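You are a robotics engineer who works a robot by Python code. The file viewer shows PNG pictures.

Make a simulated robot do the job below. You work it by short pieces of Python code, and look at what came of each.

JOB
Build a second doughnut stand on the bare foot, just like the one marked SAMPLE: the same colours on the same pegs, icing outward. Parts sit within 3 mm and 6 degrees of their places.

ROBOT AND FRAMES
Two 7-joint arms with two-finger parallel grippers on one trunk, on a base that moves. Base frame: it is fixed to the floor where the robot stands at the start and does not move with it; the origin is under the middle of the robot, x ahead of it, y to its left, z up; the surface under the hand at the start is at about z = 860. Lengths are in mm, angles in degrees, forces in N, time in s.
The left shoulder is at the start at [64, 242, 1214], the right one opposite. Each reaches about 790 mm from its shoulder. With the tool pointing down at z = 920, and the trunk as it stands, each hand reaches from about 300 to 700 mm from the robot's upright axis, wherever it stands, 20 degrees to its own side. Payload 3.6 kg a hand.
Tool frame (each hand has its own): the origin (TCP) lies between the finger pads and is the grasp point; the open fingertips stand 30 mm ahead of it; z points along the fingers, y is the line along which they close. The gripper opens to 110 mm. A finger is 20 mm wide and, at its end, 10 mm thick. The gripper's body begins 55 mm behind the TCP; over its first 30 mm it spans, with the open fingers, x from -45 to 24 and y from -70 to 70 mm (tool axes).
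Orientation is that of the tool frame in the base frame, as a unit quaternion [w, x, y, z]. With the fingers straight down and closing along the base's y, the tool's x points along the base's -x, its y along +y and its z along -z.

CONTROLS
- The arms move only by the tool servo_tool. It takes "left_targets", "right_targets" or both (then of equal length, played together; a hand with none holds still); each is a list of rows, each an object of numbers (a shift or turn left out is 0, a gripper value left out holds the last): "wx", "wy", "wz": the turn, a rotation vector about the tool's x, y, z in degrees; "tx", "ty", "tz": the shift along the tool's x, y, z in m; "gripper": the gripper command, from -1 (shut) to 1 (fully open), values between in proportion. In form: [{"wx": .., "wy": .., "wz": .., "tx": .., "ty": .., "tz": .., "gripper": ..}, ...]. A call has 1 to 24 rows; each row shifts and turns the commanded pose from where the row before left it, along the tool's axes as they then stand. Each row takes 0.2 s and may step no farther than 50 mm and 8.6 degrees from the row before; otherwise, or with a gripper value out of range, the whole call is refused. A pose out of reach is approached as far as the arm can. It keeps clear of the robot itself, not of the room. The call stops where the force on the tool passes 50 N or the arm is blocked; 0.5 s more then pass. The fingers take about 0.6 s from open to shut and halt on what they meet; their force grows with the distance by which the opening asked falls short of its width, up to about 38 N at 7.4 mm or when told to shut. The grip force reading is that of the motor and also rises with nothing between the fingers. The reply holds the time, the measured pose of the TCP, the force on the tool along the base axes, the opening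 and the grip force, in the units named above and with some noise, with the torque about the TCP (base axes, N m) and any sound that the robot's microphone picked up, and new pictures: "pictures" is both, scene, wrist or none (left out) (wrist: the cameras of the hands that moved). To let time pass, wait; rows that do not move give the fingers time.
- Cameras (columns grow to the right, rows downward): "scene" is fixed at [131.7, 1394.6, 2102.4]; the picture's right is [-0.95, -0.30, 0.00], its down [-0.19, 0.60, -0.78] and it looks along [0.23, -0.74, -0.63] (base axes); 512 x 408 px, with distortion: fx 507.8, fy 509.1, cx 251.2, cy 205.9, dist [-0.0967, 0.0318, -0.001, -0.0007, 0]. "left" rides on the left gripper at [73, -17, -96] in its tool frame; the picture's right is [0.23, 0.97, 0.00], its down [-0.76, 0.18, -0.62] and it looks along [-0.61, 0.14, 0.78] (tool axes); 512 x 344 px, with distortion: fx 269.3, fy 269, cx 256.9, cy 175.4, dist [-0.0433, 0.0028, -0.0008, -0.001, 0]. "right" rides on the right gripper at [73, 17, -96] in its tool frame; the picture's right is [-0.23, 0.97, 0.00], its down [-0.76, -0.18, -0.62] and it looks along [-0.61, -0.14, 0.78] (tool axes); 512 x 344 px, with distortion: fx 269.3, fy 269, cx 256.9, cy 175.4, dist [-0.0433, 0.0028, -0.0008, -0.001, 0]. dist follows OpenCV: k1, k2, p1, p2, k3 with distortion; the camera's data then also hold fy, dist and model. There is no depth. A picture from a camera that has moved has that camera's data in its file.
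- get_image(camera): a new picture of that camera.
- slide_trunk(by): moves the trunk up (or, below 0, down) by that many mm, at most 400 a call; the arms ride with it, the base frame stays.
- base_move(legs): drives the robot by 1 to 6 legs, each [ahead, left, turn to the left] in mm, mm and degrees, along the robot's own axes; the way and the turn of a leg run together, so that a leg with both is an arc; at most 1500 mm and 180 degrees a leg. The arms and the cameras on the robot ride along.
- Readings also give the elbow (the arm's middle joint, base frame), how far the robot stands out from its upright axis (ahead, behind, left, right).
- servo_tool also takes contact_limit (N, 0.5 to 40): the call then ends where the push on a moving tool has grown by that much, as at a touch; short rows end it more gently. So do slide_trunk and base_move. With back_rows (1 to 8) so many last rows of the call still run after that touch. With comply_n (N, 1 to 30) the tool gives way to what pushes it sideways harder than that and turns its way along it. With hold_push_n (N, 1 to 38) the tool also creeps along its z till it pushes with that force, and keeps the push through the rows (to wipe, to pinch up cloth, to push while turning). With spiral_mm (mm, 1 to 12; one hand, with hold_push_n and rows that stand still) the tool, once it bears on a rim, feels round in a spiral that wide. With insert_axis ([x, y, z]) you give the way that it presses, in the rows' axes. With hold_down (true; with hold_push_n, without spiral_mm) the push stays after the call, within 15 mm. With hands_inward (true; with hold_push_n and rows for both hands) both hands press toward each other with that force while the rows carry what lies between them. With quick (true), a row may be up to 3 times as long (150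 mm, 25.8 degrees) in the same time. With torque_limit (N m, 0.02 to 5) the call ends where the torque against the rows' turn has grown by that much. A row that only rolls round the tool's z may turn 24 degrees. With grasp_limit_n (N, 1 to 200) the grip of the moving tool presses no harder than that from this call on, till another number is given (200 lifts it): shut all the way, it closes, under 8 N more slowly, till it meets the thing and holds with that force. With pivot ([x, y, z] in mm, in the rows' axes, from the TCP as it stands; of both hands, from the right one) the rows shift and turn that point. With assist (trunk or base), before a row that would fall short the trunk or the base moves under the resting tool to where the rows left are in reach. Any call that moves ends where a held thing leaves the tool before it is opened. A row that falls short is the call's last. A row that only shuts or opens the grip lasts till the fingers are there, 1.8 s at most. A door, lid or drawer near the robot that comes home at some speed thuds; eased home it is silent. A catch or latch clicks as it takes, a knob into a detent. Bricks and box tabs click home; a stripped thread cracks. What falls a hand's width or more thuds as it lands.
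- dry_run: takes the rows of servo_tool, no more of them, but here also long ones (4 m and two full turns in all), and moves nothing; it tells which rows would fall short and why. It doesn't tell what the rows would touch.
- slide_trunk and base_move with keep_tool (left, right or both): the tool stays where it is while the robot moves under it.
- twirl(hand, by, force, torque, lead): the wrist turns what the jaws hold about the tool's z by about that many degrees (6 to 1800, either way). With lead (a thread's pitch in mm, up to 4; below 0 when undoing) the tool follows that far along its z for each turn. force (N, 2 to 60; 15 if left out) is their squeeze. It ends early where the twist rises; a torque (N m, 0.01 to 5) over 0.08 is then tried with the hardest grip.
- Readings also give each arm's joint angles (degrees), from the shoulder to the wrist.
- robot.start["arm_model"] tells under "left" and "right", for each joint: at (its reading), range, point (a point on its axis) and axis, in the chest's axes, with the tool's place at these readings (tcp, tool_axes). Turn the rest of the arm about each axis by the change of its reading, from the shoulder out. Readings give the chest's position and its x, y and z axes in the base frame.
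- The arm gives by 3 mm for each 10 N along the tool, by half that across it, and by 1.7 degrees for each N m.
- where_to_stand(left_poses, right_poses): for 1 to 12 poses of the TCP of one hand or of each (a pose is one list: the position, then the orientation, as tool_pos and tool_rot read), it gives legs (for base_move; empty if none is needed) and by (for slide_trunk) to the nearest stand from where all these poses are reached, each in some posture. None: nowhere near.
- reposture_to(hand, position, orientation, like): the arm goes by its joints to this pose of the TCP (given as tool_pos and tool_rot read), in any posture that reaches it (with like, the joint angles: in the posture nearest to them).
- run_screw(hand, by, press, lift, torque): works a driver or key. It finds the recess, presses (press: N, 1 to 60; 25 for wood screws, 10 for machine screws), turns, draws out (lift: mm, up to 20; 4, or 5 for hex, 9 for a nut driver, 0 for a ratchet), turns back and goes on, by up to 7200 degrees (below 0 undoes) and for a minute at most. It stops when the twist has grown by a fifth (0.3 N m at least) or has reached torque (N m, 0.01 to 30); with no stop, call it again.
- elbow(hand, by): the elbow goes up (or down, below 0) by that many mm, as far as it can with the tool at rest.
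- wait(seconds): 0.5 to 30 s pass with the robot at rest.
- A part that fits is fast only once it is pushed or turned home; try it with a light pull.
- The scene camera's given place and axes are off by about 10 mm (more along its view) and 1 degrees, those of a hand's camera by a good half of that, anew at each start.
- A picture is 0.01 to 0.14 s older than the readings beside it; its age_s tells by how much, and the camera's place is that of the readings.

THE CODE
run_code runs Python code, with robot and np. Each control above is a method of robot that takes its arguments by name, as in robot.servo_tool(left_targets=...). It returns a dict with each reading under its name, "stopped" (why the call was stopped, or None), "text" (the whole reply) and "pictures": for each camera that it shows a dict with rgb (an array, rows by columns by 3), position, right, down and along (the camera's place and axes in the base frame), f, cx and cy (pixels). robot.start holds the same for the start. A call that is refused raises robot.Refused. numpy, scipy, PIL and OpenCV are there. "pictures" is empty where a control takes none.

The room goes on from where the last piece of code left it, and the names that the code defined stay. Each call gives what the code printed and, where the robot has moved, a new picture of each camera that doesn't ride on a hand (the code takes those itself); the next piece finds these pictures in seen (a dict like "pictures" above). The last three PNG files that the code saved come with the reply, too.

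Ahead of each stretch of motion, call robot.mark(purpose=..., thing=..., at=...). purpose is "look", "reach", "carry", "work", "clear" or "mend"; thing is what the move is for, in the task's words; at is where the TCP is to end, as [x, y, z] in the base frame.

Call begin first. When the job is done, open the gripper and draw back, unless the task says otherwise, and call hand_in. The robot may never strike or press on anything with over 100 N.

Request:
begin()

```text
The code runs in /workdir/runs/start0.
time_s: 0.0
left_tool_pos: [364.4, 438.0, 1148.6]
left_tool_rot: [-0.001, 0.0, 1.0, 0.001]
left_wrist_force: [0.6, 0.1, -0.2]
left_ft_torque: [0.01, 0.0, -0.03]
left_gripper_width: 110.4
left_finger_force: 0.1
left_joint angles: [78.9, 82.7, -45.9, 113.1, 163.5, -153.5, 96.2]
left_elbow: [126.6, 549.9, 1213.9]
right_tool_pos: [348.9, 5.1, 1174.3]
right_tool_rot: [0.001, -0.001, 1.0, 0.0]
right_wrist_force: [0.2, 0.2, 0.2]
right_ft_torque: [0.01, 0.0, -0.01]
right_gripper_width: 110.1
right_finger_force: 0.1
right_joint angles: [132.7, 12.7, -97.9, 106.8, 153.4, -97.7, 118.8]
right_elbow: [319.5, -282.4, 1394.9]
trunk travel left (down, up): [-329.0, 434.0]
robot x, y, heading: [-1.6, -2.5, 0.2]
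stands out: [414.0, 276.0, 616.0, 337.0]
chest position: [44.3, 0.8, 1215.8]
chest axes: [[0.9924, 0.0, -0.1228], [0.0, 1.0, -0.0002], [0.1228, 0.0002, 0.9924]]
at 0 s; pictures: scene
```

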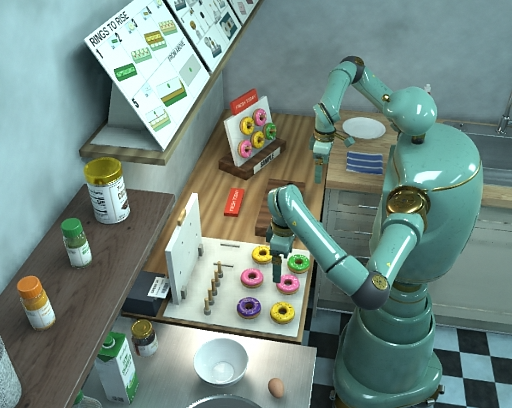

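```python
from PIL import Image
import cv2
print(robot.start.keys())
print(robot.start['arm_model'])
def save(p,name,s=2,box=None):
    im=Image.fromarray(p['rgb'])
    if box: im=im.crop(box)
    im=im.resize((int(im.width*s),int(im.height*s)),Image.LANCZOS); im.save(name)
pics={}
for c in ['scene','left','right']:
    r=robot.get_image(camera=c); p=r['pictures'][c]; pics[c]=p
    print({k:v for k,v in p.items() if k!='rgb'})
    save(p,c+'.png',3)
```

```text
dict_keys(['stopped', 'text', 'time_s', 'left_tool_pos', 'left_tool_rot', 'left_wrist_force', 'left_ft_torque', 'left_gripper_width', 'left_finger_force', 'left_joint angles', 'left_elbow', 'right_tool_pos', 'right_tool_rot', 'right_wrist_force', 'right_ft_torque', 'right_gripper_width', 'right_finger_force', 'right_joint angles', 'right_elbow', 'trunk travel left (down, up)', 'robot x, y, heading', 'stands out', 'chest position', 'chest axes', 'pictures', 'arm_model'])
{'left': {'at': [78.91, 82.75, -45.88, 113.1, 163.48, -153.51, 96.23], 'range': [[-66.0, 170.0], [-23.0, 147.0], [-147.0, 147.0], [2.0, 144.0], [-164.0, 164.0], [-164.0, 164.0], [-172.0, 172.0]], 'point': [[19.4, 173.4, 0.2], [19.4, 241.5, 0.3], [31.0, 334.3, -2.0], [82.4, 548.3, 8.7], [161.3, 530.3, 61.5], [301.8, 437.8, 161.8], [308.5, 437.8, 107.2]], 'axis': [[0.0, -1.0, -0.0002], [0.1919, -0.0002, 0.9814], [-0.1239, -0.992, 0.024], [0.54, -0.0877, -0.8371], [-0.7172, 0.4726, -0.5122], [-0.9155, 0.0933, 0.3914], [-0.122, -0.0001, 0.9925]], 'slides': [False, False, False, False, False, False, False], 'tcp': [324.9, 437.8, -26.8], 'tool_axes': [[-0.9925, -0.0008, -0.122], [-0.0008, 1.0, 0.0], [0.122, 0.0001, -0.9925]]}, 'right': {'at': [132.66, 12.71, -97.88, 106.77, 153.42, -97.72, 118.79], 'range': [[-66.0, 170.0], [-23.0, 147.0], [-147.0, 147.0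], [2.0, 144.0], [-164.0, 164.0], [-164.0, 164.0], [-172.0, 172.0]], 'point': [[19.5, -173.9, 0.2], [19.5, -242.0, 0.2], [86.6, -262.6, 62.1], [250.6, -282.5, 207.8], [276.0, -189.4, 213.3], [282.9, 4.2, 184.8], [289.8, 4.3, 130.2]], 'axis': [[0.0, -1.0, -0.0002], [0.6779, 0.0002, -0.7352], [0.7171, -0.2202, 0.6612], [-0.6493, 0.1336, 0.7487], [0.0355, 0.9887, -0.1457], [0.815, 0.4174, -0.402], [0.124, 0.0005, -0.9923]], 'slides': [False, False, False, False, False, False, False], 'tcp': [306.5, 4.3, -3.8], 'tool_axes': [[-0.9923, -0.0002, -0.124], [-0.0003, 1.0, 0.0004], [0.124, 0.0005, -0.9923]]}}
{'position': array([ 131.7, 1394.6, 2102.4]), 'right': array([-0.9543, -0.2989,  0.    ]), 'down': array([-0.1882,  0.6007, -0.777 ]), 'along': array([ 0.2323, -0.7415, -0.6295]), 'f': 507.8, 'cx': 251.2, 'cy': 205.9, 'fy': 509.1, 'dist': array([-0.0967,  0.0318, -0.001 , -0.0007,  0.    ]), 'model': 'radial', 'age_s': 0.05}
{'position': array([ 293.2,  420.1, 1245.1]), 'right': array([-2.291e-01,  9.734e-01,  1.000e-04]), 'down': array([0.7622, 0.1794, 0.6221]), 'along': array([ 0.6055,  0.1425, -0.783 ]), 'f': 269.3, 'cx': 256.9, 'cy': 175.4, 'fy': 269.0, 'dist': array([-0.0433,  0.0028, -0.0008, -0.001 ,  0.    ]), 'model': 'radial', 'age_s': 0.041}
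{'position': array([ 276.4,   21.5, 1269.7]), 'right': array([ 2.274e-01,  9.738e-01, -2.000e-04]), 'down': array([ 0.7607, -0.1775,  0.6244]), 'along': array([ 0.6081, -0.1421, -0.7811]), 'f': 269.3, 'cx': 256.9, 'cy': 175.4, 'fy': 269.0, 'dist': array([-0.0433,  0.0028, -0.0008, -0.001 ,  0.    ]), 'model': 'radial', 'age_s': 0.038}
at 0 s; pictures: scene.png, left.png, right.png
```

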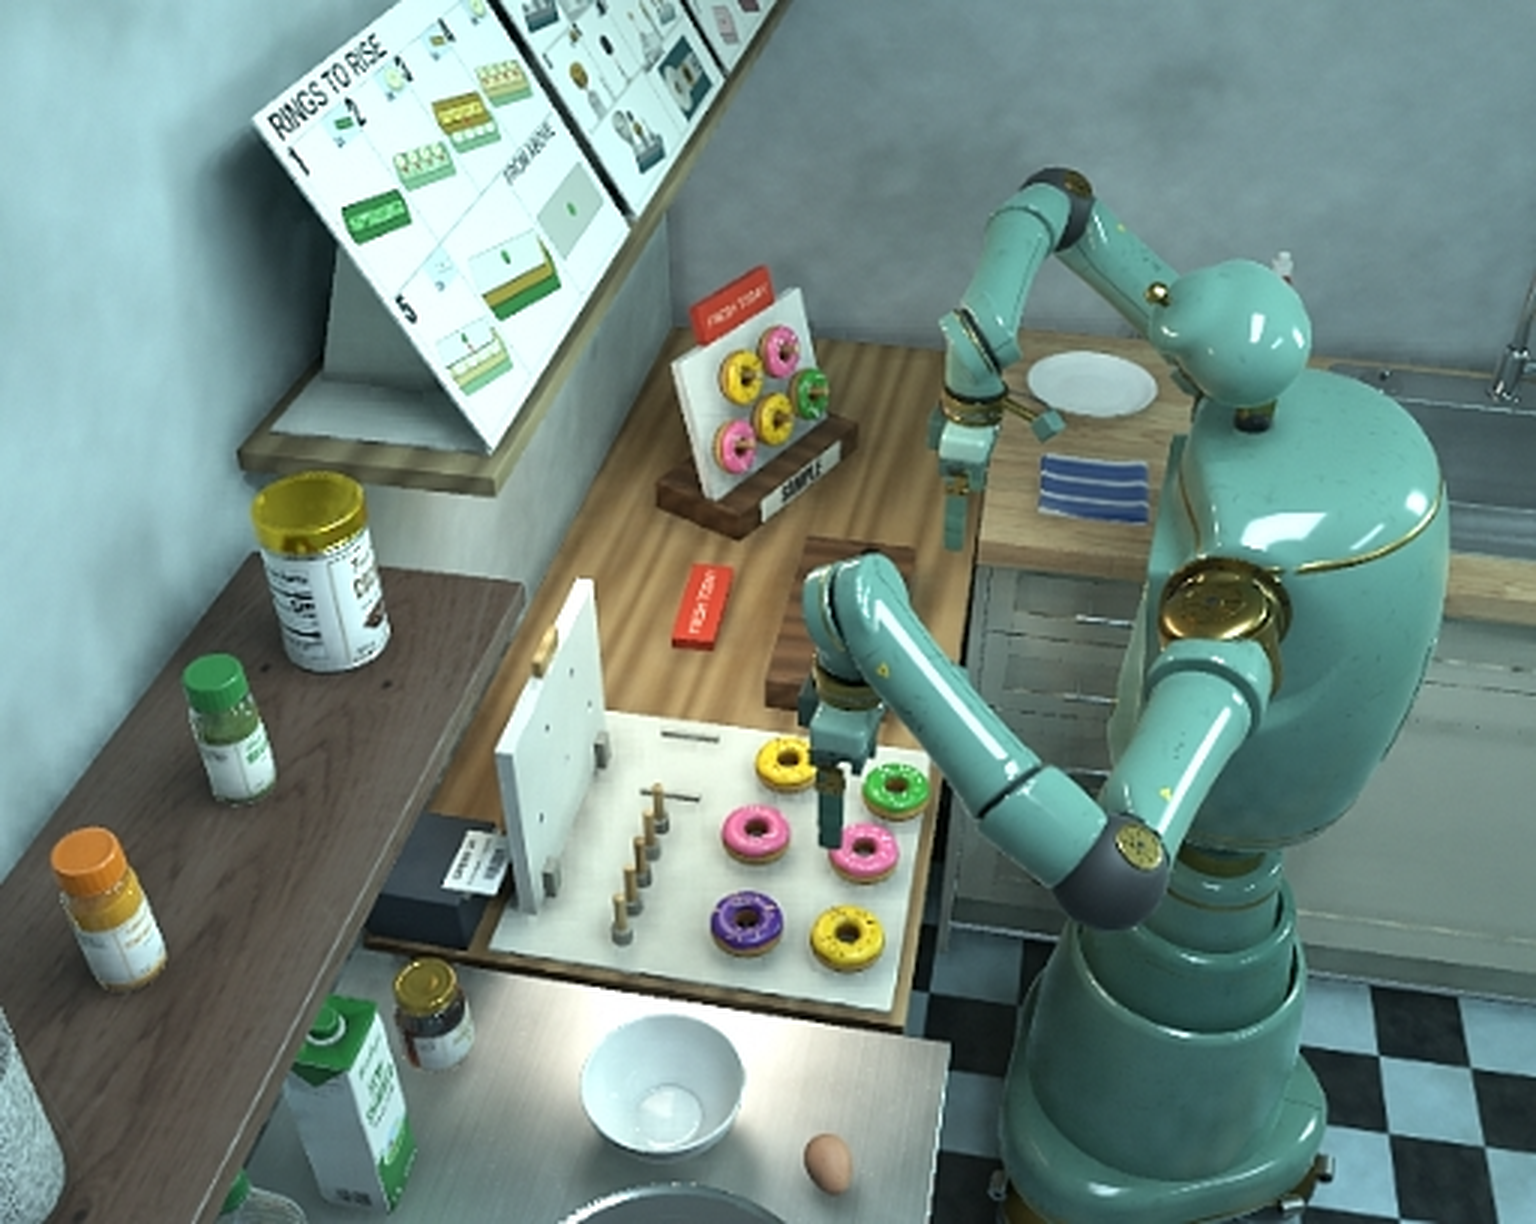

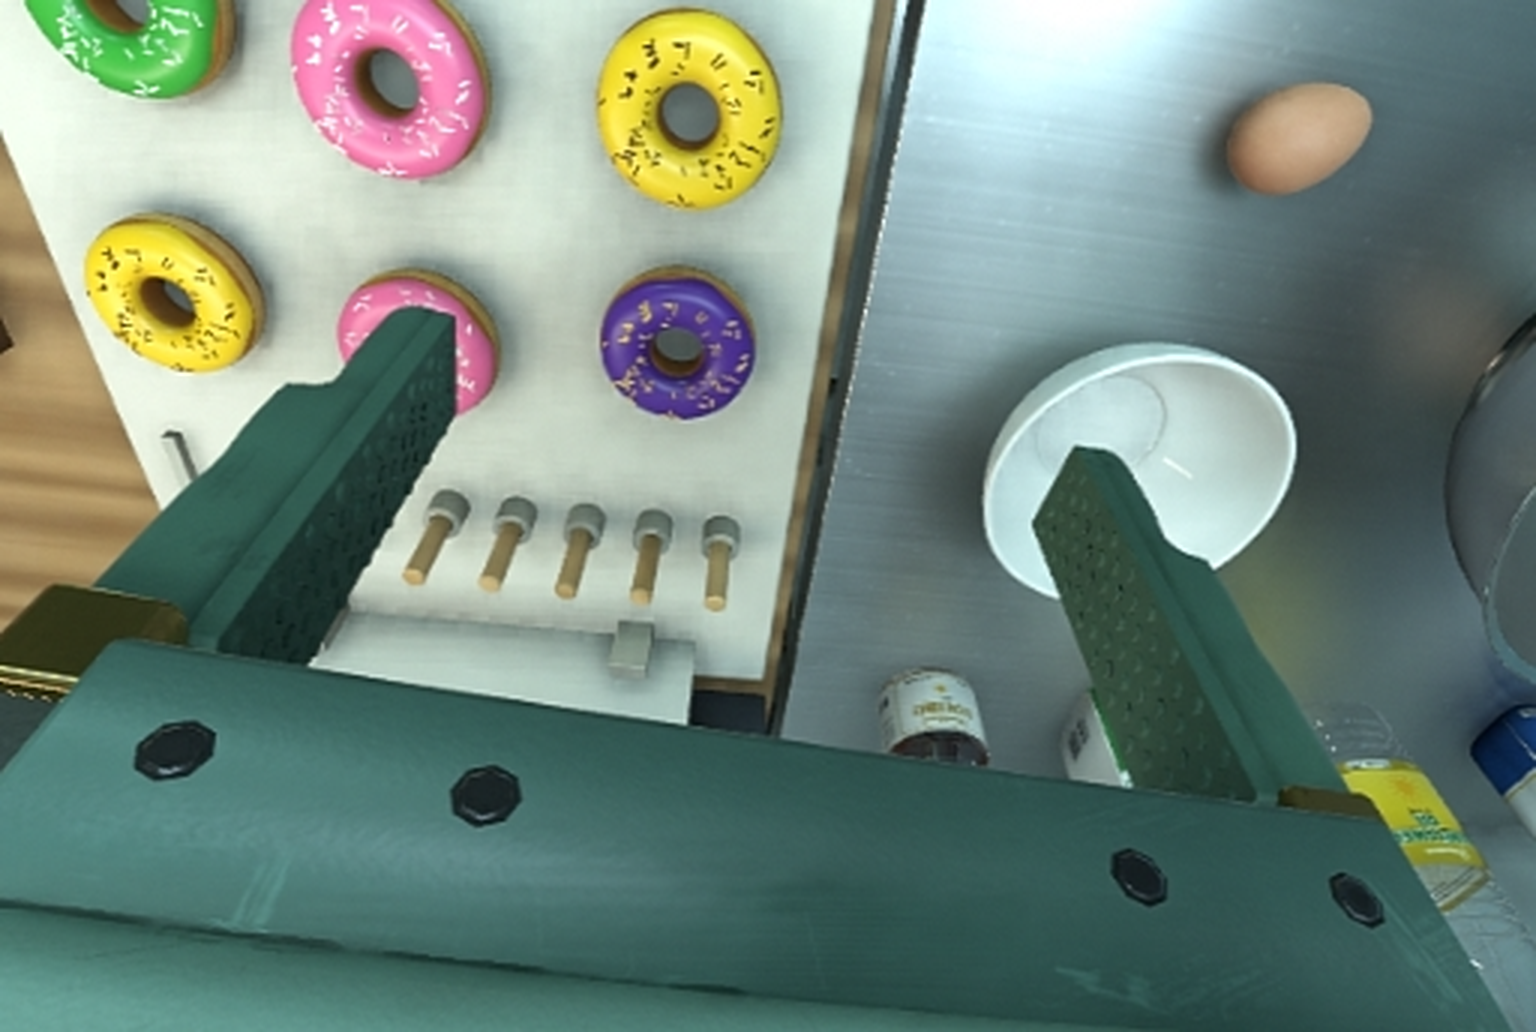

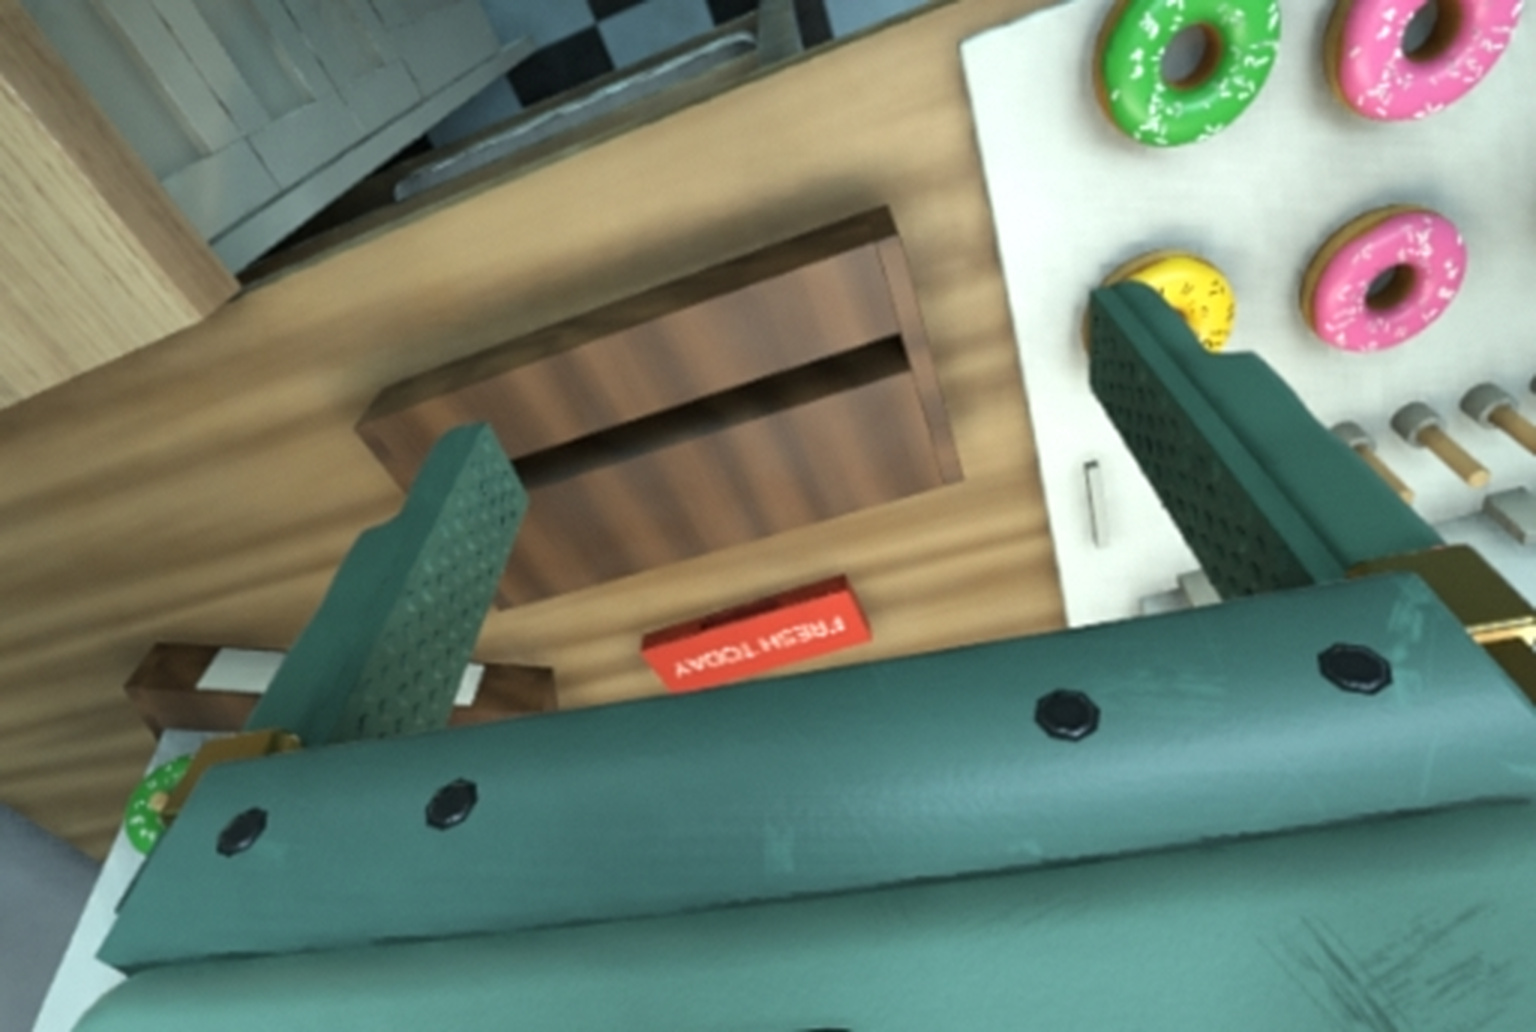

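```python
def grab(c,n=6):
    ps=[robot.get_image(camera=c)['pictures'][c] for i in range(n)]
    p=dict(ps[-1]); p['rgb']=np.clip(np.mean([q['rgb'].astype(float) for q in ps],0),0,255).round().astype(np.uint8)
    for k in ['position','right','down','along']:
        p[k]=np.mean([q[k] for q in ps],0)
    return p
S0=grab('scene',10); L0=grab('left'); R0=grab('right')
save(S0,'a.png',10,(205,80,305,190))
save(S0,'b.png',8,(150,180,290,335))
save(S0,'c.png',8,(210,165,330,285))
```

```text
at 0 s; pictures: a.png, b.png, c.png
```

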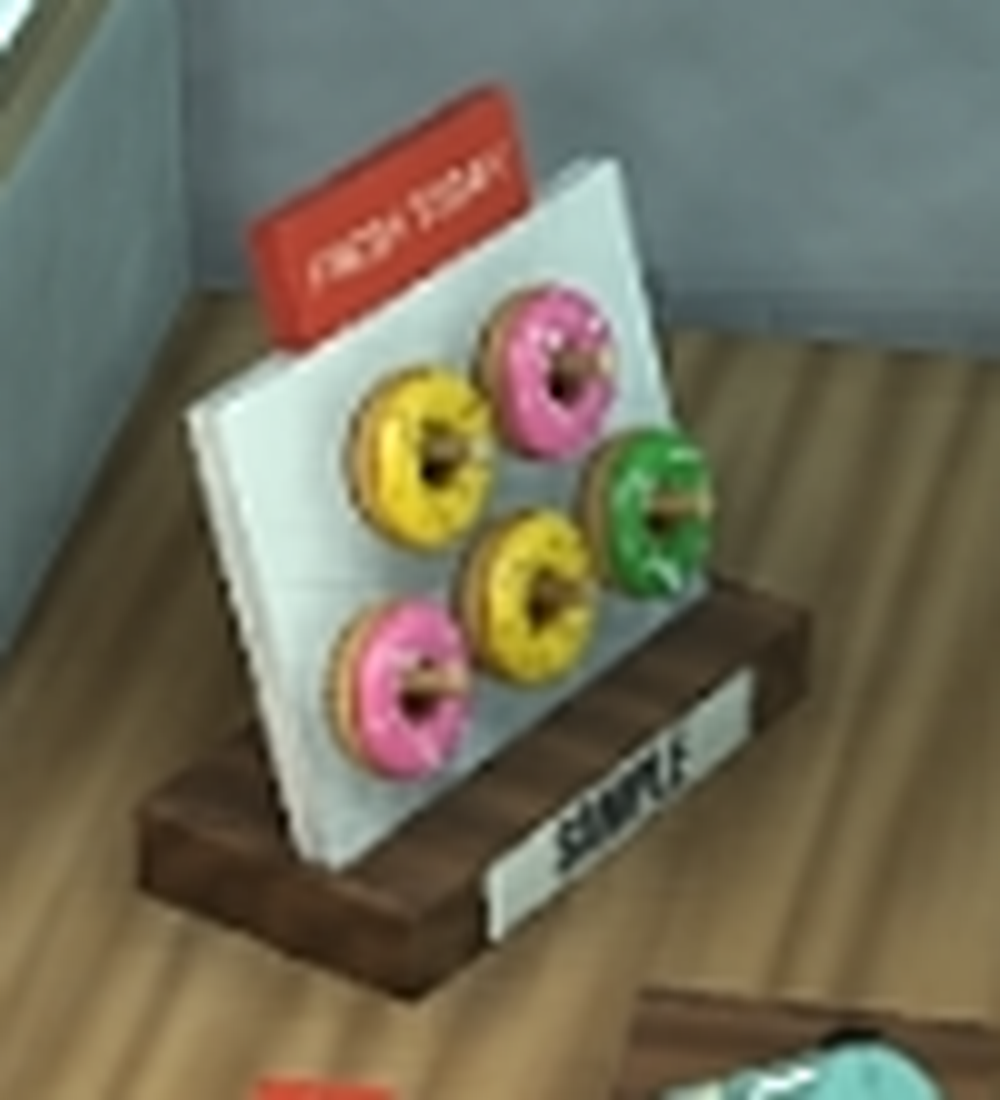

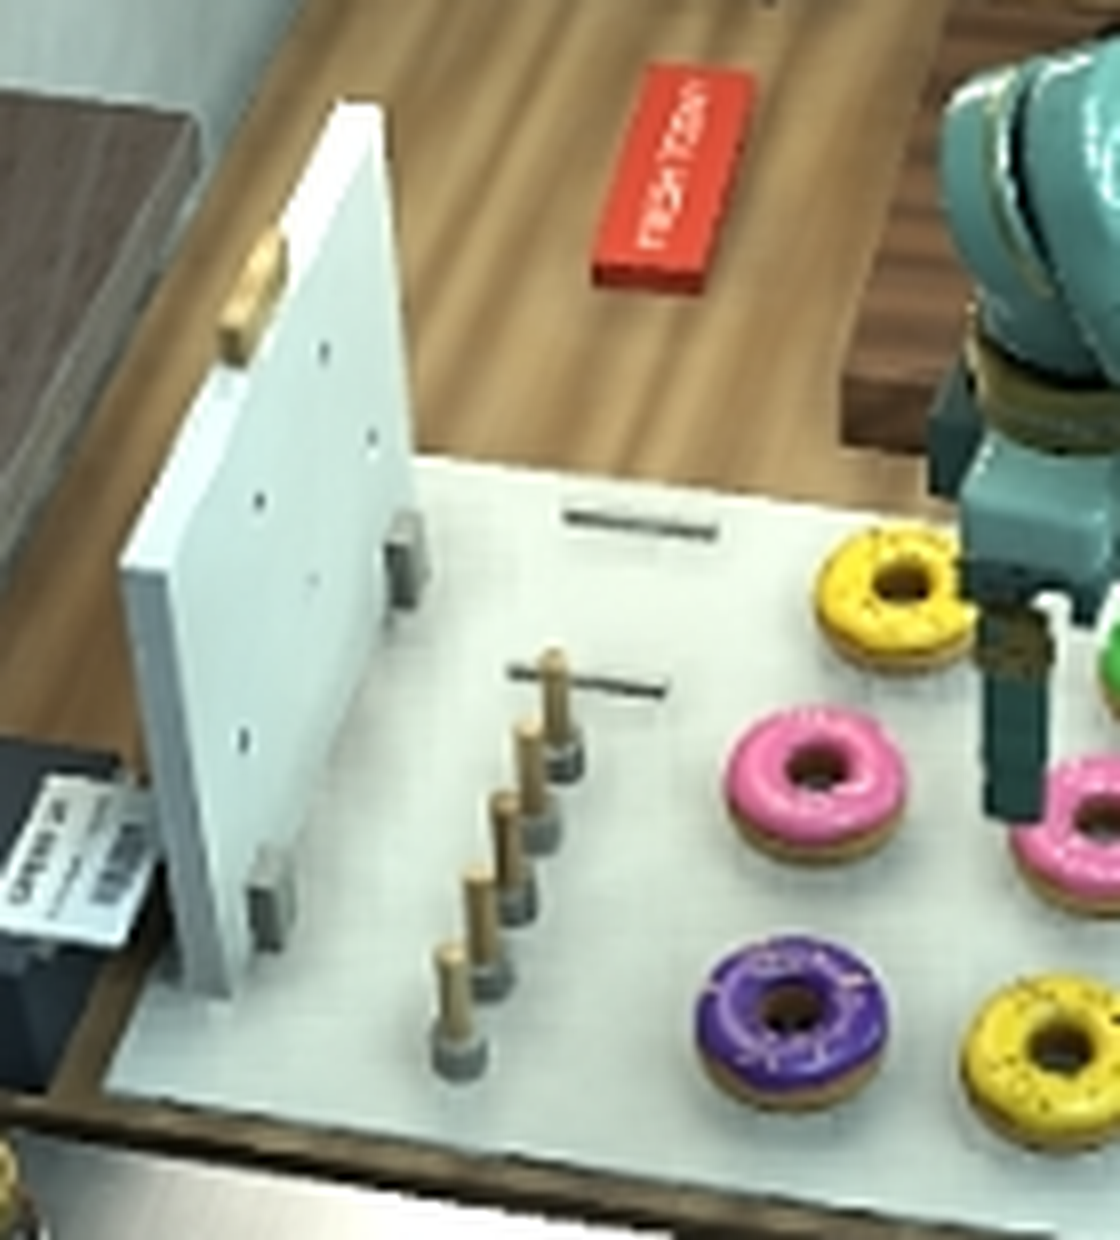

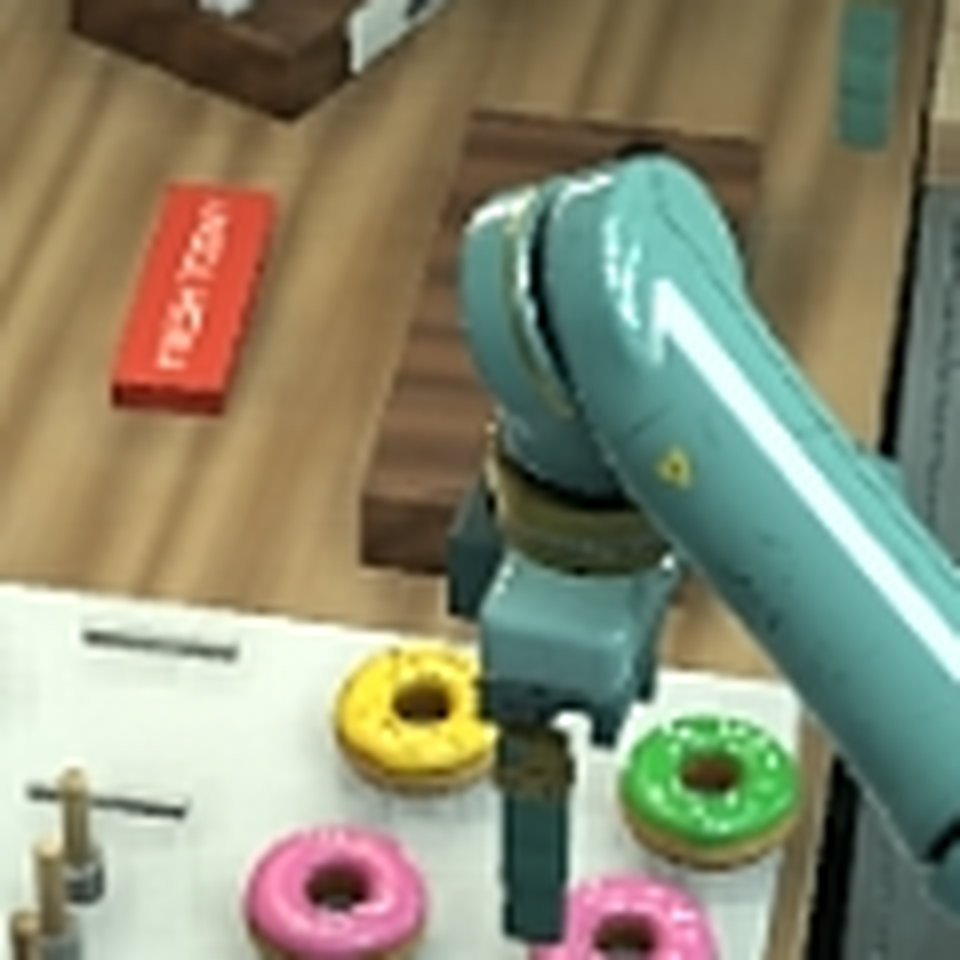

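```python
from scipy.spatial.transform import Rotation as Rot, Slerp
from scipy.optimize import least_squares
np.set_printoptions(precision=1,suppress=True,linewidth=150)
def K(p): return np.array([[p['f'],0,p['cx']],[0,p['fy'],p['cy']],[0,0,1.]])
def Rc(p): return np.array([p['right'],p['down'],p['along']]).T
def ray(p,uv):
    n=cv2.undistortPointsIter(np.array([[uv]],float),K(p),np.array(p['dist'],float),None,None,(3,50,1e-9))[0,0]
    d=Rc(p)@np.array([n[0],n[1],1]); return np.array(p['position'],float),d/np.linalg.norm(d)
def onz(p,uv,z):
    o,d=ray(p,uv); return o+d*(z-o[2])/d[2]
def onplane(p,uv,P,n):
    o,d=ray(p,uv); return o+d*((np.array(P)-o)@n)/(d@n)
def proj(p,X):
    X=np.atleast_2d(np.array(X,float)); c=(X-p['position'])@Rc(p)
    x=c[:,0]/c[:,2]; y=c[:,1]/c[:,2]; k1,k2,p1,p2,k3=p['dist']; r2=x*x+y*y
    f=1+k1*r2+k2*r2**2+k3*r2**3
    xd=x*f+2*p1*x*y+p2*(r2+2*x*x); yd=y*f+p1*(r2+2*y*y)+2*p2*x*y
    return np.stack([p['f']*xd+p['cx'],p['fy']*yd+p['cy']],1).squeeze()
def tri(obs):
    A=np.zeros((3,3));b=np.zeros(3);rs=[ray(p,uv) for p,uv in obs]
    for o,d in rs:
        M=np.eye(3)-np.outer(d,d);A+=M;b+=M@o
    X=np.linalg.solve(A,b)
    return X,np.array([np.linalg.norm(np.cross(X-o,d)) for o,d in rs])
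def px(x,y,s,o=(0,0)): return (o[0]+x/s-0.5,o[1]+y/s-0.5)
b=lambda x,y:px(x,y,8,(150,180)); a=lambda x,y:px(x,y,10,(205,80)); c_=lambda x,y:px(x,y,8,(210,165)); t=lambda x,y:px(x,y,3)
print('pegs tops')
for s_,l_ in zip([(553,655),(529,724),(504,798),(478,872),(451,950)],[(414,577),(490,583),(565,591),(641,597),(715,604)]):
    print(tri([(S0,b(*s_)),(L0,t(*l_))]))
print('doughnuts')
print(tri([(S0,b(817,765)),(R0,t(1392,288))]))
print(tri([(S0,b(793,1005)),(L0,t(678,352))]))
print(tri([(S0,b(1062,1047)),(L0,t(689,115))]))
print(tri([(S0,b(902,580)),(L0,t(166,302))]))
print(tri([(S0,c_(712,770)),(R0,t(1190,55))]))
print('sign')
print(tri([(S0,b(704,268)),(R0,t(850,588))]),tri([(S0,b(593,260)),(R0,t(872,636))]),tri([(S0,b(757,72)),(R0,t(643,651))]))
print('foot')
print(tri([(S0,c_(362,490)),(R0,t(963,481))]),tri([(S0,c_(474,113)),(R0,t(500,610))]),tri([(S0,c_(762,143)),(R0,t(357,430))]))
for q in [(963,481),(500,610),(357,430),(897,233),(900,335),(910,371),(515,460),(525,490)]: print(onz(R0,t(*q),900))
print('mat',tri([(S0,b(105,1085)),(L0,t(765,680))]),onz(R0,t(961,44),862),onz(L0,t(765,680),862))
print('board bottom',onz(S0,b(228,997),862),onz(S0,b(187,992),862),onz(L0,t(695,645),862))
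for z in (1050,1070,1090): print([onz(S0,b(*q),z) for q in [(170,570),(122,566),(382,105),(338,101)]])
print('sample foot',[onz(S0,a(*q),860) for q in [(140,885),(413,1000),(808,690)]],[onz(S0,a(*q),900) for q in [(135,812),(410,925),(812,615)]])
```

```text
pegs tops
(array([582.8, 316.7, 945.5]), array([12.1, 12.1]))
(array([581.1, 352.1, 941.6]), array([12.5, 12.5]))
(array([579.2, 388.8, 938.4]), array([13.6, 13.6]))
(array([576.7, 426.3, 935.8]), array([13.6, 13.6]))
(array([574.2, 464.2, 933.5]), array([14.2, 14.2]))
doughnuts
(array([485.1, 293.1, 881.6]), array([11.5, 11.5]))
(array([456.8, 420.3, 890.7]), array([15., 15.]))
(array([356.3, 404. , 876.4]), array([15.2, 15.2]))
(array([467. , 216. , 928.5]), array([12.9, 12.9]))
(array([355.1, 183.8, 879.5]), array([12.6, 12.6]))
sign
(array([631.6,  -7.2, 874.9]), array([11., 11.])) (array([684.2,  -0.2, 871.8]), array([10.2, 10.2])) (array([ 651.2, -154. ,  882.2]), array([11.1, 11.1]))
foot
(array([542.2,  69.1, 898.1]), array([12.5, 12.5])) (array([ 566.2, -211.9,  911.2]), array([12.7, 12.7])) (array([ 427.4, -230.9,  909.5]), array([15.3, 15.3]))
[555.9  66.2 900. ]
[ 590.5 -231.1  900. ]
[ 447.6 -248.5  900. ]
[409.6  48.8 900. ]
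[459.9  43.4 900. ]
[480.7  45.7 900. ]
[ 485.5 -172.9  900. ]
[ 505.8 -175.9  900. ]
mat (array([699.2, 518.8, 870. ]), array([13.4, 13.4])) [346.  91. 862.] [726.  516.7 862. ]
board bottom [662.8 470.1 862. ] [679.2 472.8 862. ] [701.7 461.9 862. ]
[array([ 685.3,  428.6, 1050. ]), array([ 703.3,  432. , 1050. ]), array([ 716.8,  141.5, 1050. ]), array([ 735.7,  144.6, 1050. ])]
[array([ 674.8,  446.9, 1070. ]), array([ 692.5,  450.3, 1070. ]), array([ 705.6,  165.4, 1070. ]), array([ 724.3,  168.3, 1070. ])]
[array([ 664.3,  465.3, 1090. ]), array([ 681.6,  468.6, 1090. ]), array([ 694.5,  189.2, 1090. ]), array([ 712.8,  192.1, 1090. ])]
sample foot [array([ 800.7, -272.4,  860. ]), array([ 663.5, -227.9,  860. ]), array([ 565.9, -507.4,  860. ])] [array([ 799.9, -268.7,  900. ]), array([ 663.5, -224.9,  900. ]), array([ 565.6, -506.8,  900. ])]
at 0 s; pictures: none, as the robot has not moved
```

```python
w1=onz(S0,t(672,328),860); w2=onz(S0,t(530,600),860); print('wall',w1,w2)
print('front edge',onz(S0,t(905,1015),860),onz(S0,t(972,590),860), onz(R0,t(960,0),860),onz(R0,t(240,295),860))
d=(w2-w1)/np.linalg.norm(w2-w1); nW=np.array([d[1],-d[0],0])
sb=onplane(S0,t(240,453),w1,nW); print('shelf back',sb,'front',onz(S0,t(497,470),sb[2]),onz(S0,t(780,5),sb[2]))
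sb=onplane(S0,t(255,555),w1,nW); print('shelf2 back',sb,'front',onz(S0,t(522,583),sb[2]),onz(S0,t(200,1220),sb[2]))
print('right counter',onz(S0,t(980,545),900),onz(S0,t(1530,580),900), tri([(S0,t(980,545)),(R0,t(205,318))]))
def quat(R):
    q=Rot.from_matrix(R).as_quat(); return [q[3],q[0],q[1],q[2]]
def mat(q): return Rot.from_quat([q[1],q[2],q[3],q[0]]).as_matrix()
def Rz(a): return Rot.from_euler('z',a,degrees=True).as_matrix()
def Ry(a): return Rot.from_euler('y',a,degrees=True).as_matrix()
def Rx(a): return Rot.from_euler('x',a,degrees=True).as_matrix()
RD=np.diag([-1.,1,-1])
Rb=Rz(7)@Rz(-90)@RD; Rf=Rz(7)@Ry(12)@Rz(-90)@RD
print(Rb.round(2),Rf[:,2]*100)
r=robot.where_to_stand(left_poses=[[725,322,1060]+quat(Rb),[725,322,1130]+quat(Rb),[520,-85,1060]+quat(Rf),[533,-85,1120]+quat(Rf)]); print(r['text'])
# sample lean
f1=onz(S0,a(410,925),900);f2=onz(S0,a(812,615),900);f0=onz(S0,a(135,812),900)
u=(f2-f1)/np.linalg.norm(f2-f1); nb=np.array([-u[1],u[0],0])
bl=onz(S0,a(338,870),900); br=onz(S0,a(715,580),900)
tl=onplane(S0,a(215,425),bl,u); tr=onplane(S0,a(615,162),br,u)
for q in (f0,f2,bl,br,tl,tr): print(np.array([(q-f1)@u,(q-f1)@nb,q[2]]))
save(R0,'a.png',8,(250,50,390,190)); save(R0,'b.png',12,(200,175,305,240)); save(L0,'c.png',9,(100,150,270,250))
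```

```text
wall [ 959.7 -775.7  860. ] [885.3 -18.4 860. ]
front edge [263.6 478.1 860. ] [ 333.3 -213.7  860. ] [329.3  92.6 860. ] [ 374.8 -294.7  860. ]
shelf back [ 830.1  544.2 1446.4] front [ 621.2  506.  1446.4] [ 746.9 -686.2 1446.4]
shelf2 back [ 828.7  558.3 1355.3] front [ 600.1  526.6 1355.3] [ 538.  1088.5 1355.3]
right counter [ 335.4 -261.6  900. ] [-382.8 -407.4  900. ] (array([ 355.6, -290.3,  887.9]), array([18.6, 18.6]))
[[-0.1  1.   0. ]
 [ 1.   0.1  0. ]
 [ 0.   0.  -1. ]] [-20.6  -2.5 -97.8]
legs: [[75.0, 75.0, 0.0], [0.0, 0.0, -30.0]]
by: 0.0
[ -3.3 143.2 900. ]
[298.5  -0.  900. ]
[ 13.7  47.9 900. ]
[297.1  51.7 900. ]
[  13.7  106.1 1090.7]
[ 297.1  111.  1089.6]
at 0 s; pictures: scene, a.png, b.png, c.png
```

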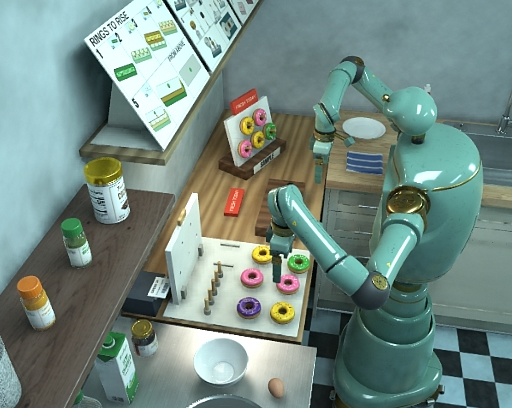

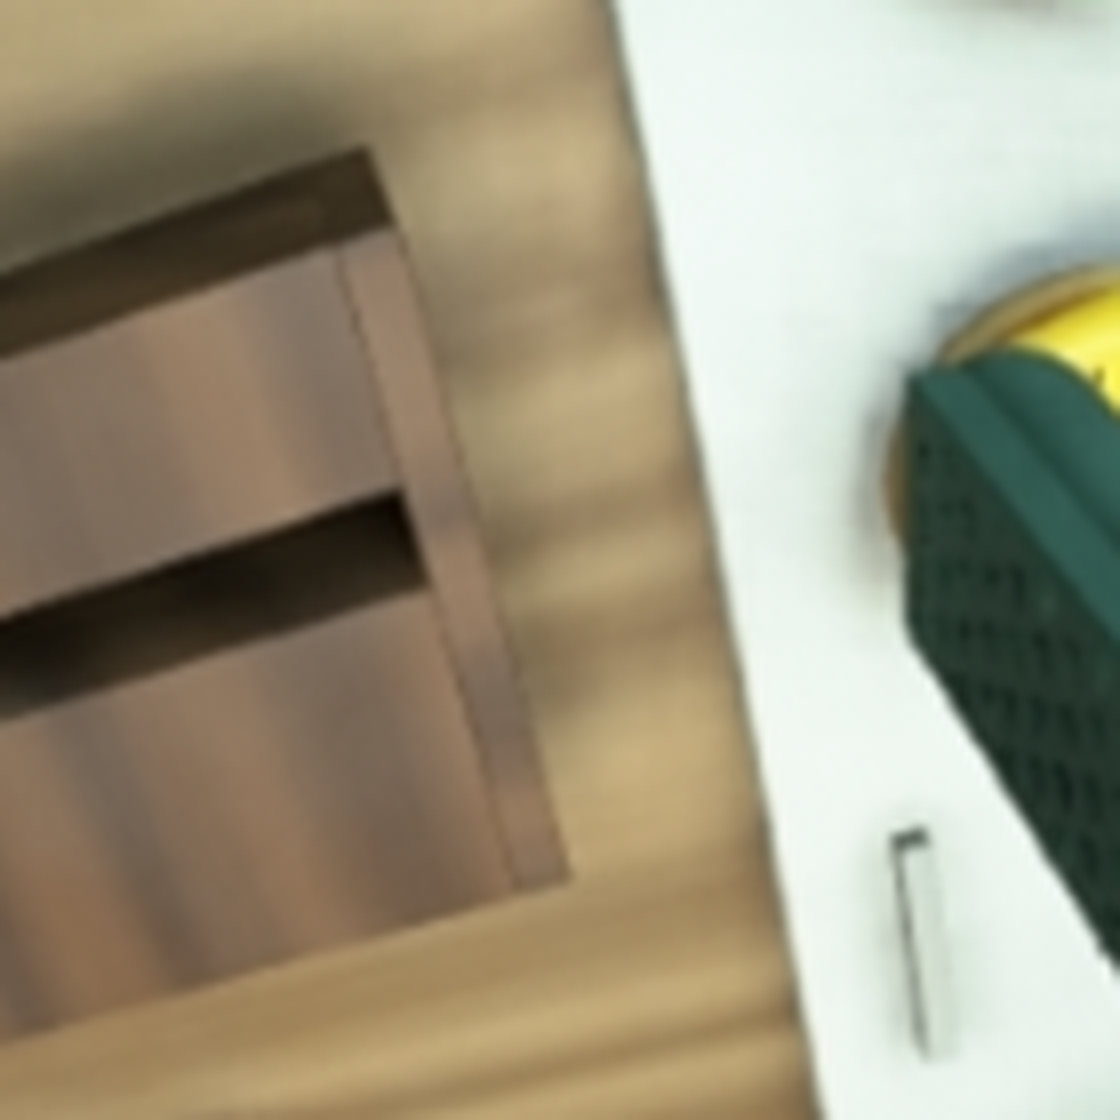

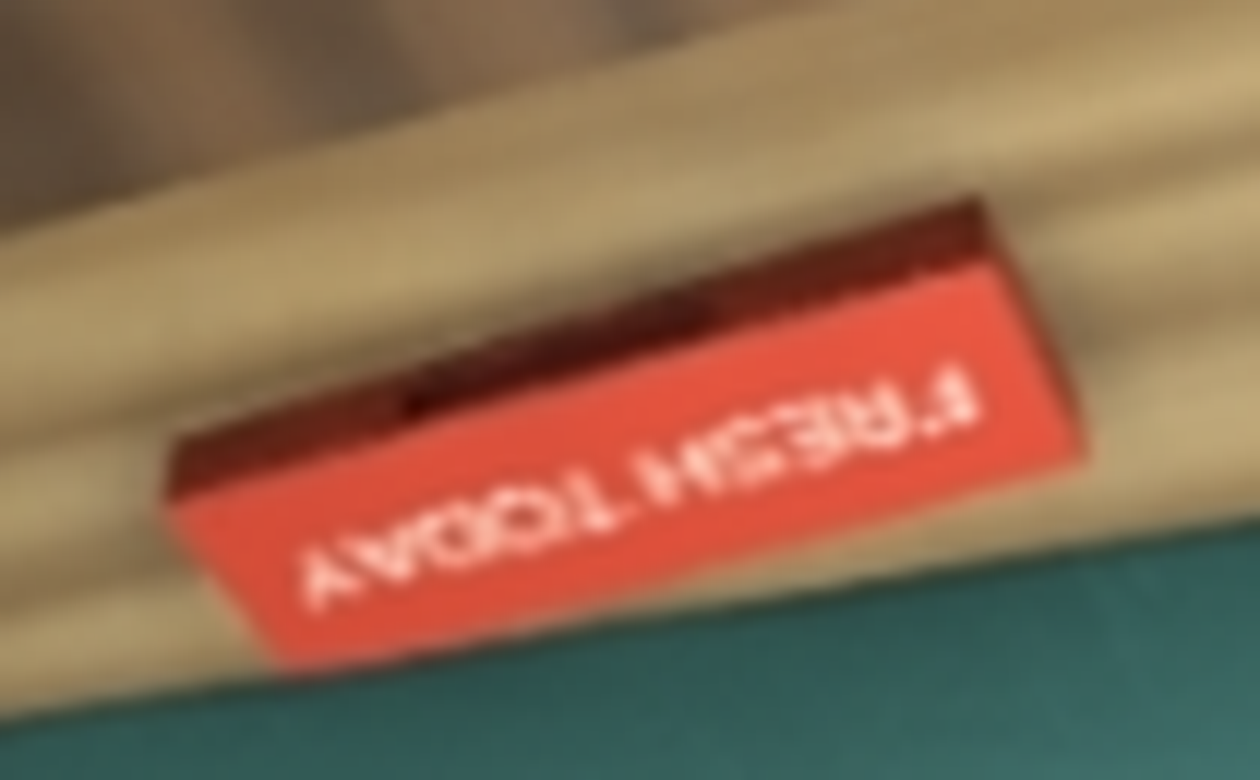

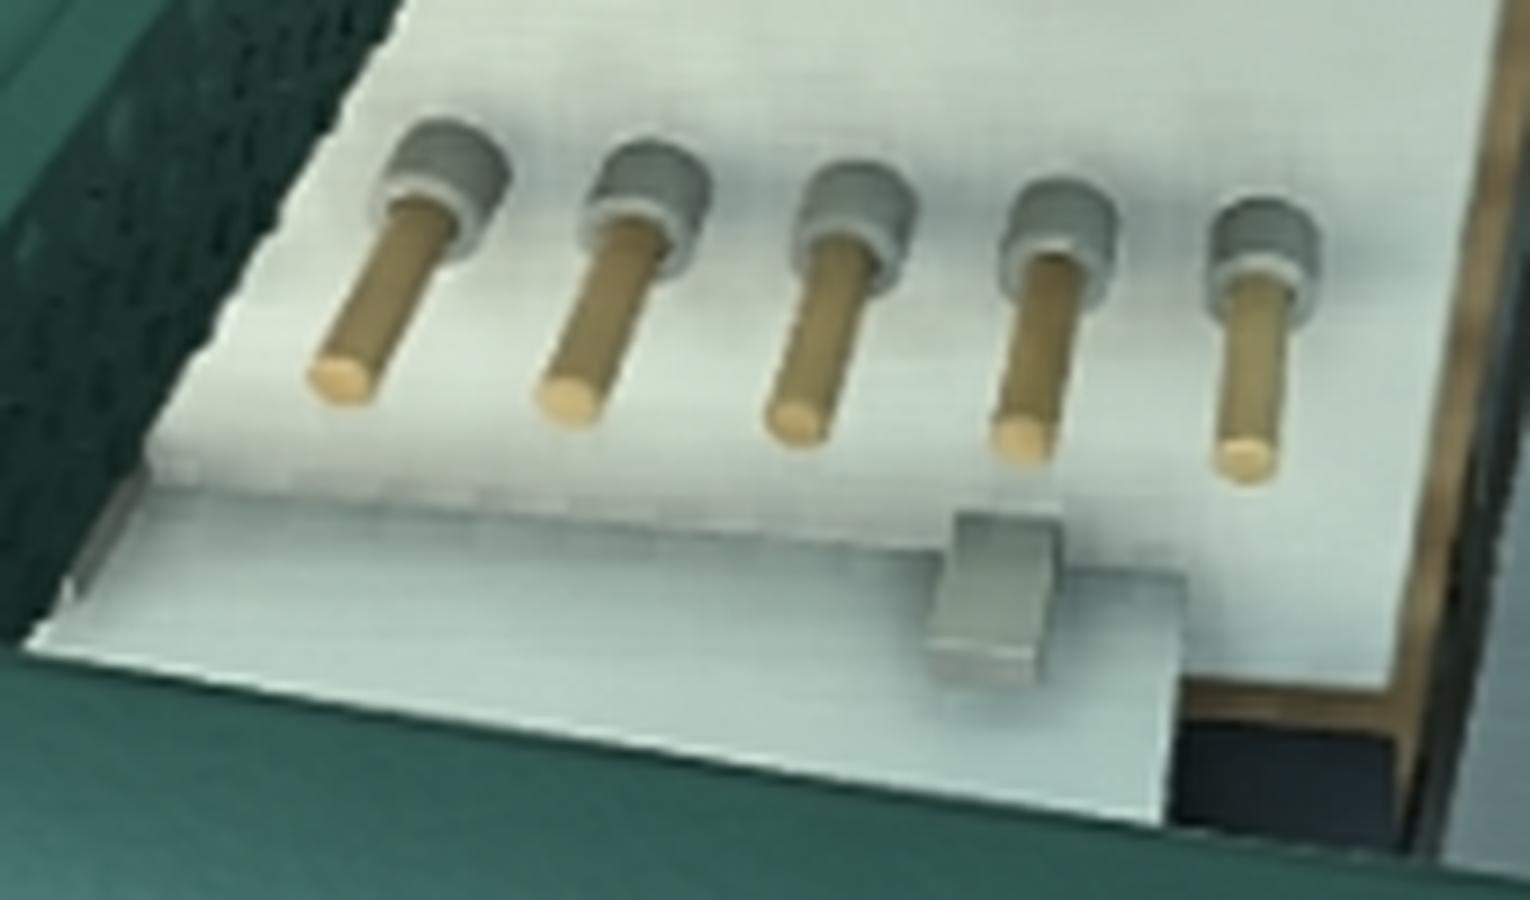

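```python
ST={'r':robot.start}
def pose(h,r=None):
    r=r or ST['r']; return np.array(r[h+'_tool_pos'],float),mat(r[h+'_tool_rot'])
def mkrow(p0,R0_,p1,R1_,g=None):
    tt=R0_.T@(p1-p0)/1000; w=Rot.from_matrix(R0_.T@R1_).as_rotvec(degrees=True)
    d=dict(wx=float(w[0]),wy=float(w[1]),wz=float(w[2]),tx=float(tt[0]),ty=float(tt[1]),tz=float(tt[2]))
    if g is not None: d['gripper']=float(np.clip(g,-1,1))
    return d
def dry(h,wps,start=None):
    p,R=start or pose(h); rows=[]
    for q,Q in wps:
        q=np.array(q,float); rows.append(mkrow(p,R,q,Q)); p,R=q,Q
    r=robot.dry_run(**{h+'_targets':rows}); return r
Rf=Rz(7)@Ry(15)@Rz(-90)@RD
r=dry('left',[([725,322,1130],Rb),([725,322,1070],Rb)]); print(r)
print(dry('left',[([725,322,1130],Rb)])['text'])
print(dry('left',[([600,322,1130],Rb),([535,-80,1130],Rf),([520,-85,1070],Rf)])['text'])
print(robot.where_to_stand(left_poses=[[725,322,1060]+quat(Rb),[725,322,1130]+quat(Rb)])['text'])
print(robot.where_to_stand(left_poses=[[520,-85,1060]+quat(Rf),[535,-85,1120]+quat(Rf)])['text'])
print(robot.get_image(camera='left').keys())
```

```text
{'stopped': None, 'text': 'left hand would fall short: row 1, 2 (row 1: the arm is stretched; short by 81.0 mm and 18.0 degrees; no clear posture reaches the last pose from here; it does with the base 100.0 mm ahead and 0.0 to the left and the trunk moved by -150.0; with assist the robot looks for a place from which the rows are in reach)', 'left hand would fall short': 'row 1, 2 (row 1: the arm is stretched; short by 81.0 mm and 18.0 degrees; no clear posture reaches the last pose from here; it does with the base 100.0 mm ahead and 0.0 to the left and the trunk moved by -150.0; with assist the robot looks for a place from which the rows are in reach)', 'pictures': {}}
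left hand would fall short: row 1 (row 1: the arm is stretched; short by 81.0 mm and 18.0 degrees; no clear posture reaches the last pose from here; it does with the base 200.0 mm ahead and 0.0 to the left; with assist the robot looks for a place from which the rows are in reach)
left hand would fall short: row 2, 3 (row 2: the arm would meet the other arm; short by 43.0 mm and 2.0 degrees; the last pose is in reach with the trunk moved by -50.0 mm; with assist the robot looks for a place from which the rows are in reach)
legs: [[75.0, 75.0, 0.0], [0.0, 0.0, -30.0]]
by: 0.0
legs: [[75.0, -75.0, 0.0], [0.0, 0.0, -15.0]]
by: 0.0
dict_keys(['stopped', 'text', 'taken', 'pictures'])
at 0 s; pictures: scene
```

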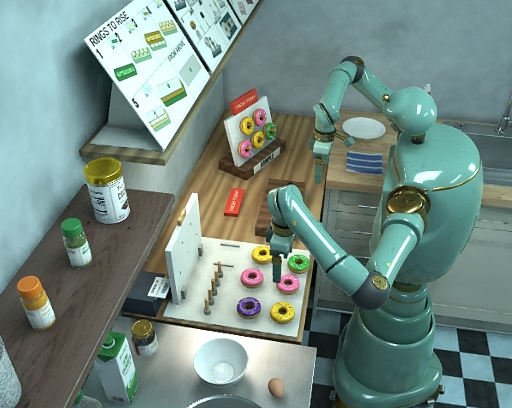

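```python
import re
for z in (1130,1070,980,885):
    for x in (660,690,720,750):
        s=dry('left',[([x,242,z],RD)])['text']
        print(z,x,s[s.find('('):][:230])
```

```text
1130 660 h
1130 690 (row 1: the arm is stretched; short by 36.0 mm and 0.0 degrees; no clear posture reaches the last pose from here; it does with the base 100.0 mm ahead and 0.0 to the left; it does with the tool turned by [0.0, -30.0, 0.0] degrees 
1130 720 (row 1: the arm is stretched; short by 72.0 mm and 0.0 degrees; no clear posture reaches the last pose from here; it does with the base 200.0 mm ahead and 0.0 to the left; with assist the robot looks for a place from which the row
1130 750 (row 1: the arm is stretched; short by 106.0 mm and 0.0 degrees; no clear posture reaches the last pose from here; it does with the base 200.0 mm ahead and 0.0 to the left; with assist the robot looks for a place from which the ro
1070 660 h
1070 690 (row 1: the arm is stretched; short by 29.0 mm and 0.0 degrees; the last pose is in reach with the trunk moved by -200.0 mm; with assist the robot looks for a place from which the rows are in reach)
1070 720 (row 1: the arm is stretched; short by 65.0 mm and 0.0 degrees; no clear posture reaches the last pose from here; it does with the base 100.0 mm ahead and 0.0 to the left; with assist the robot looks for a place from which the row
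1070 750 (row 1: the arm is stretched; short by 99.0 mm and 0.0 degrees; no clear posture reaches the last pose from here; it does with the base 200.0 mm ahead and 0.0 to the left; with assist the robot looks for a place from which the row
980 660 h
980 690 (row 1: the arm is stretched; short by 30.0 mm and 0.0 degrees; the last pose is in reach with the trunk moved by -100.0 mm; with assist the robot looks for a place from which the rows are in reach)
980 720 (row 1: the arm is stretched; short by 66.0 mm and 0.0 degrees; the last pose is in reach with the trunk moved by -200.0 mm; with assist the robot looks for a place from which the rows are in reach)
980 750 (row 1: the arm is stretched; short by 102.0 mm and 0.0 degrees; no clear posture reaches the last pose from here; it does with the base 100.0 mm ahead and 0.0 to the left and the trunk moved by -150.0; with assist the robot looks
885 660 (row 1: the arm is stretched; short by 10.0 mm and 0.0 degrees; the last pose is in reach with the trunk moved by -150.0 mm; with assist the robot looks for a place from which the rows are in reach)
885 690 (row 1: the arm is stretched; short by 48.0 mm and 0.0 degrees; the last pose is in reach with the trunk moved by -200.0 mm; with assist the robot looks for a place from which the rows are in reach)
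885 720 (row 1: the arm is stretched; short by 83.0 mm and 0.0 degrees; the last pose is in reach with the trunk moved by -150.0 mm; with assist the robot looks for a place from which the rows are in reach)
885 750 (row 1: the arm is stretched; short by 117.0 mm and 0.0 degrees; the last pose is in reach with the trunk moved by -250.0 mm; with assist the robot looks for a place from which the rows are in reach)
at 0 s; pictures: scene
```

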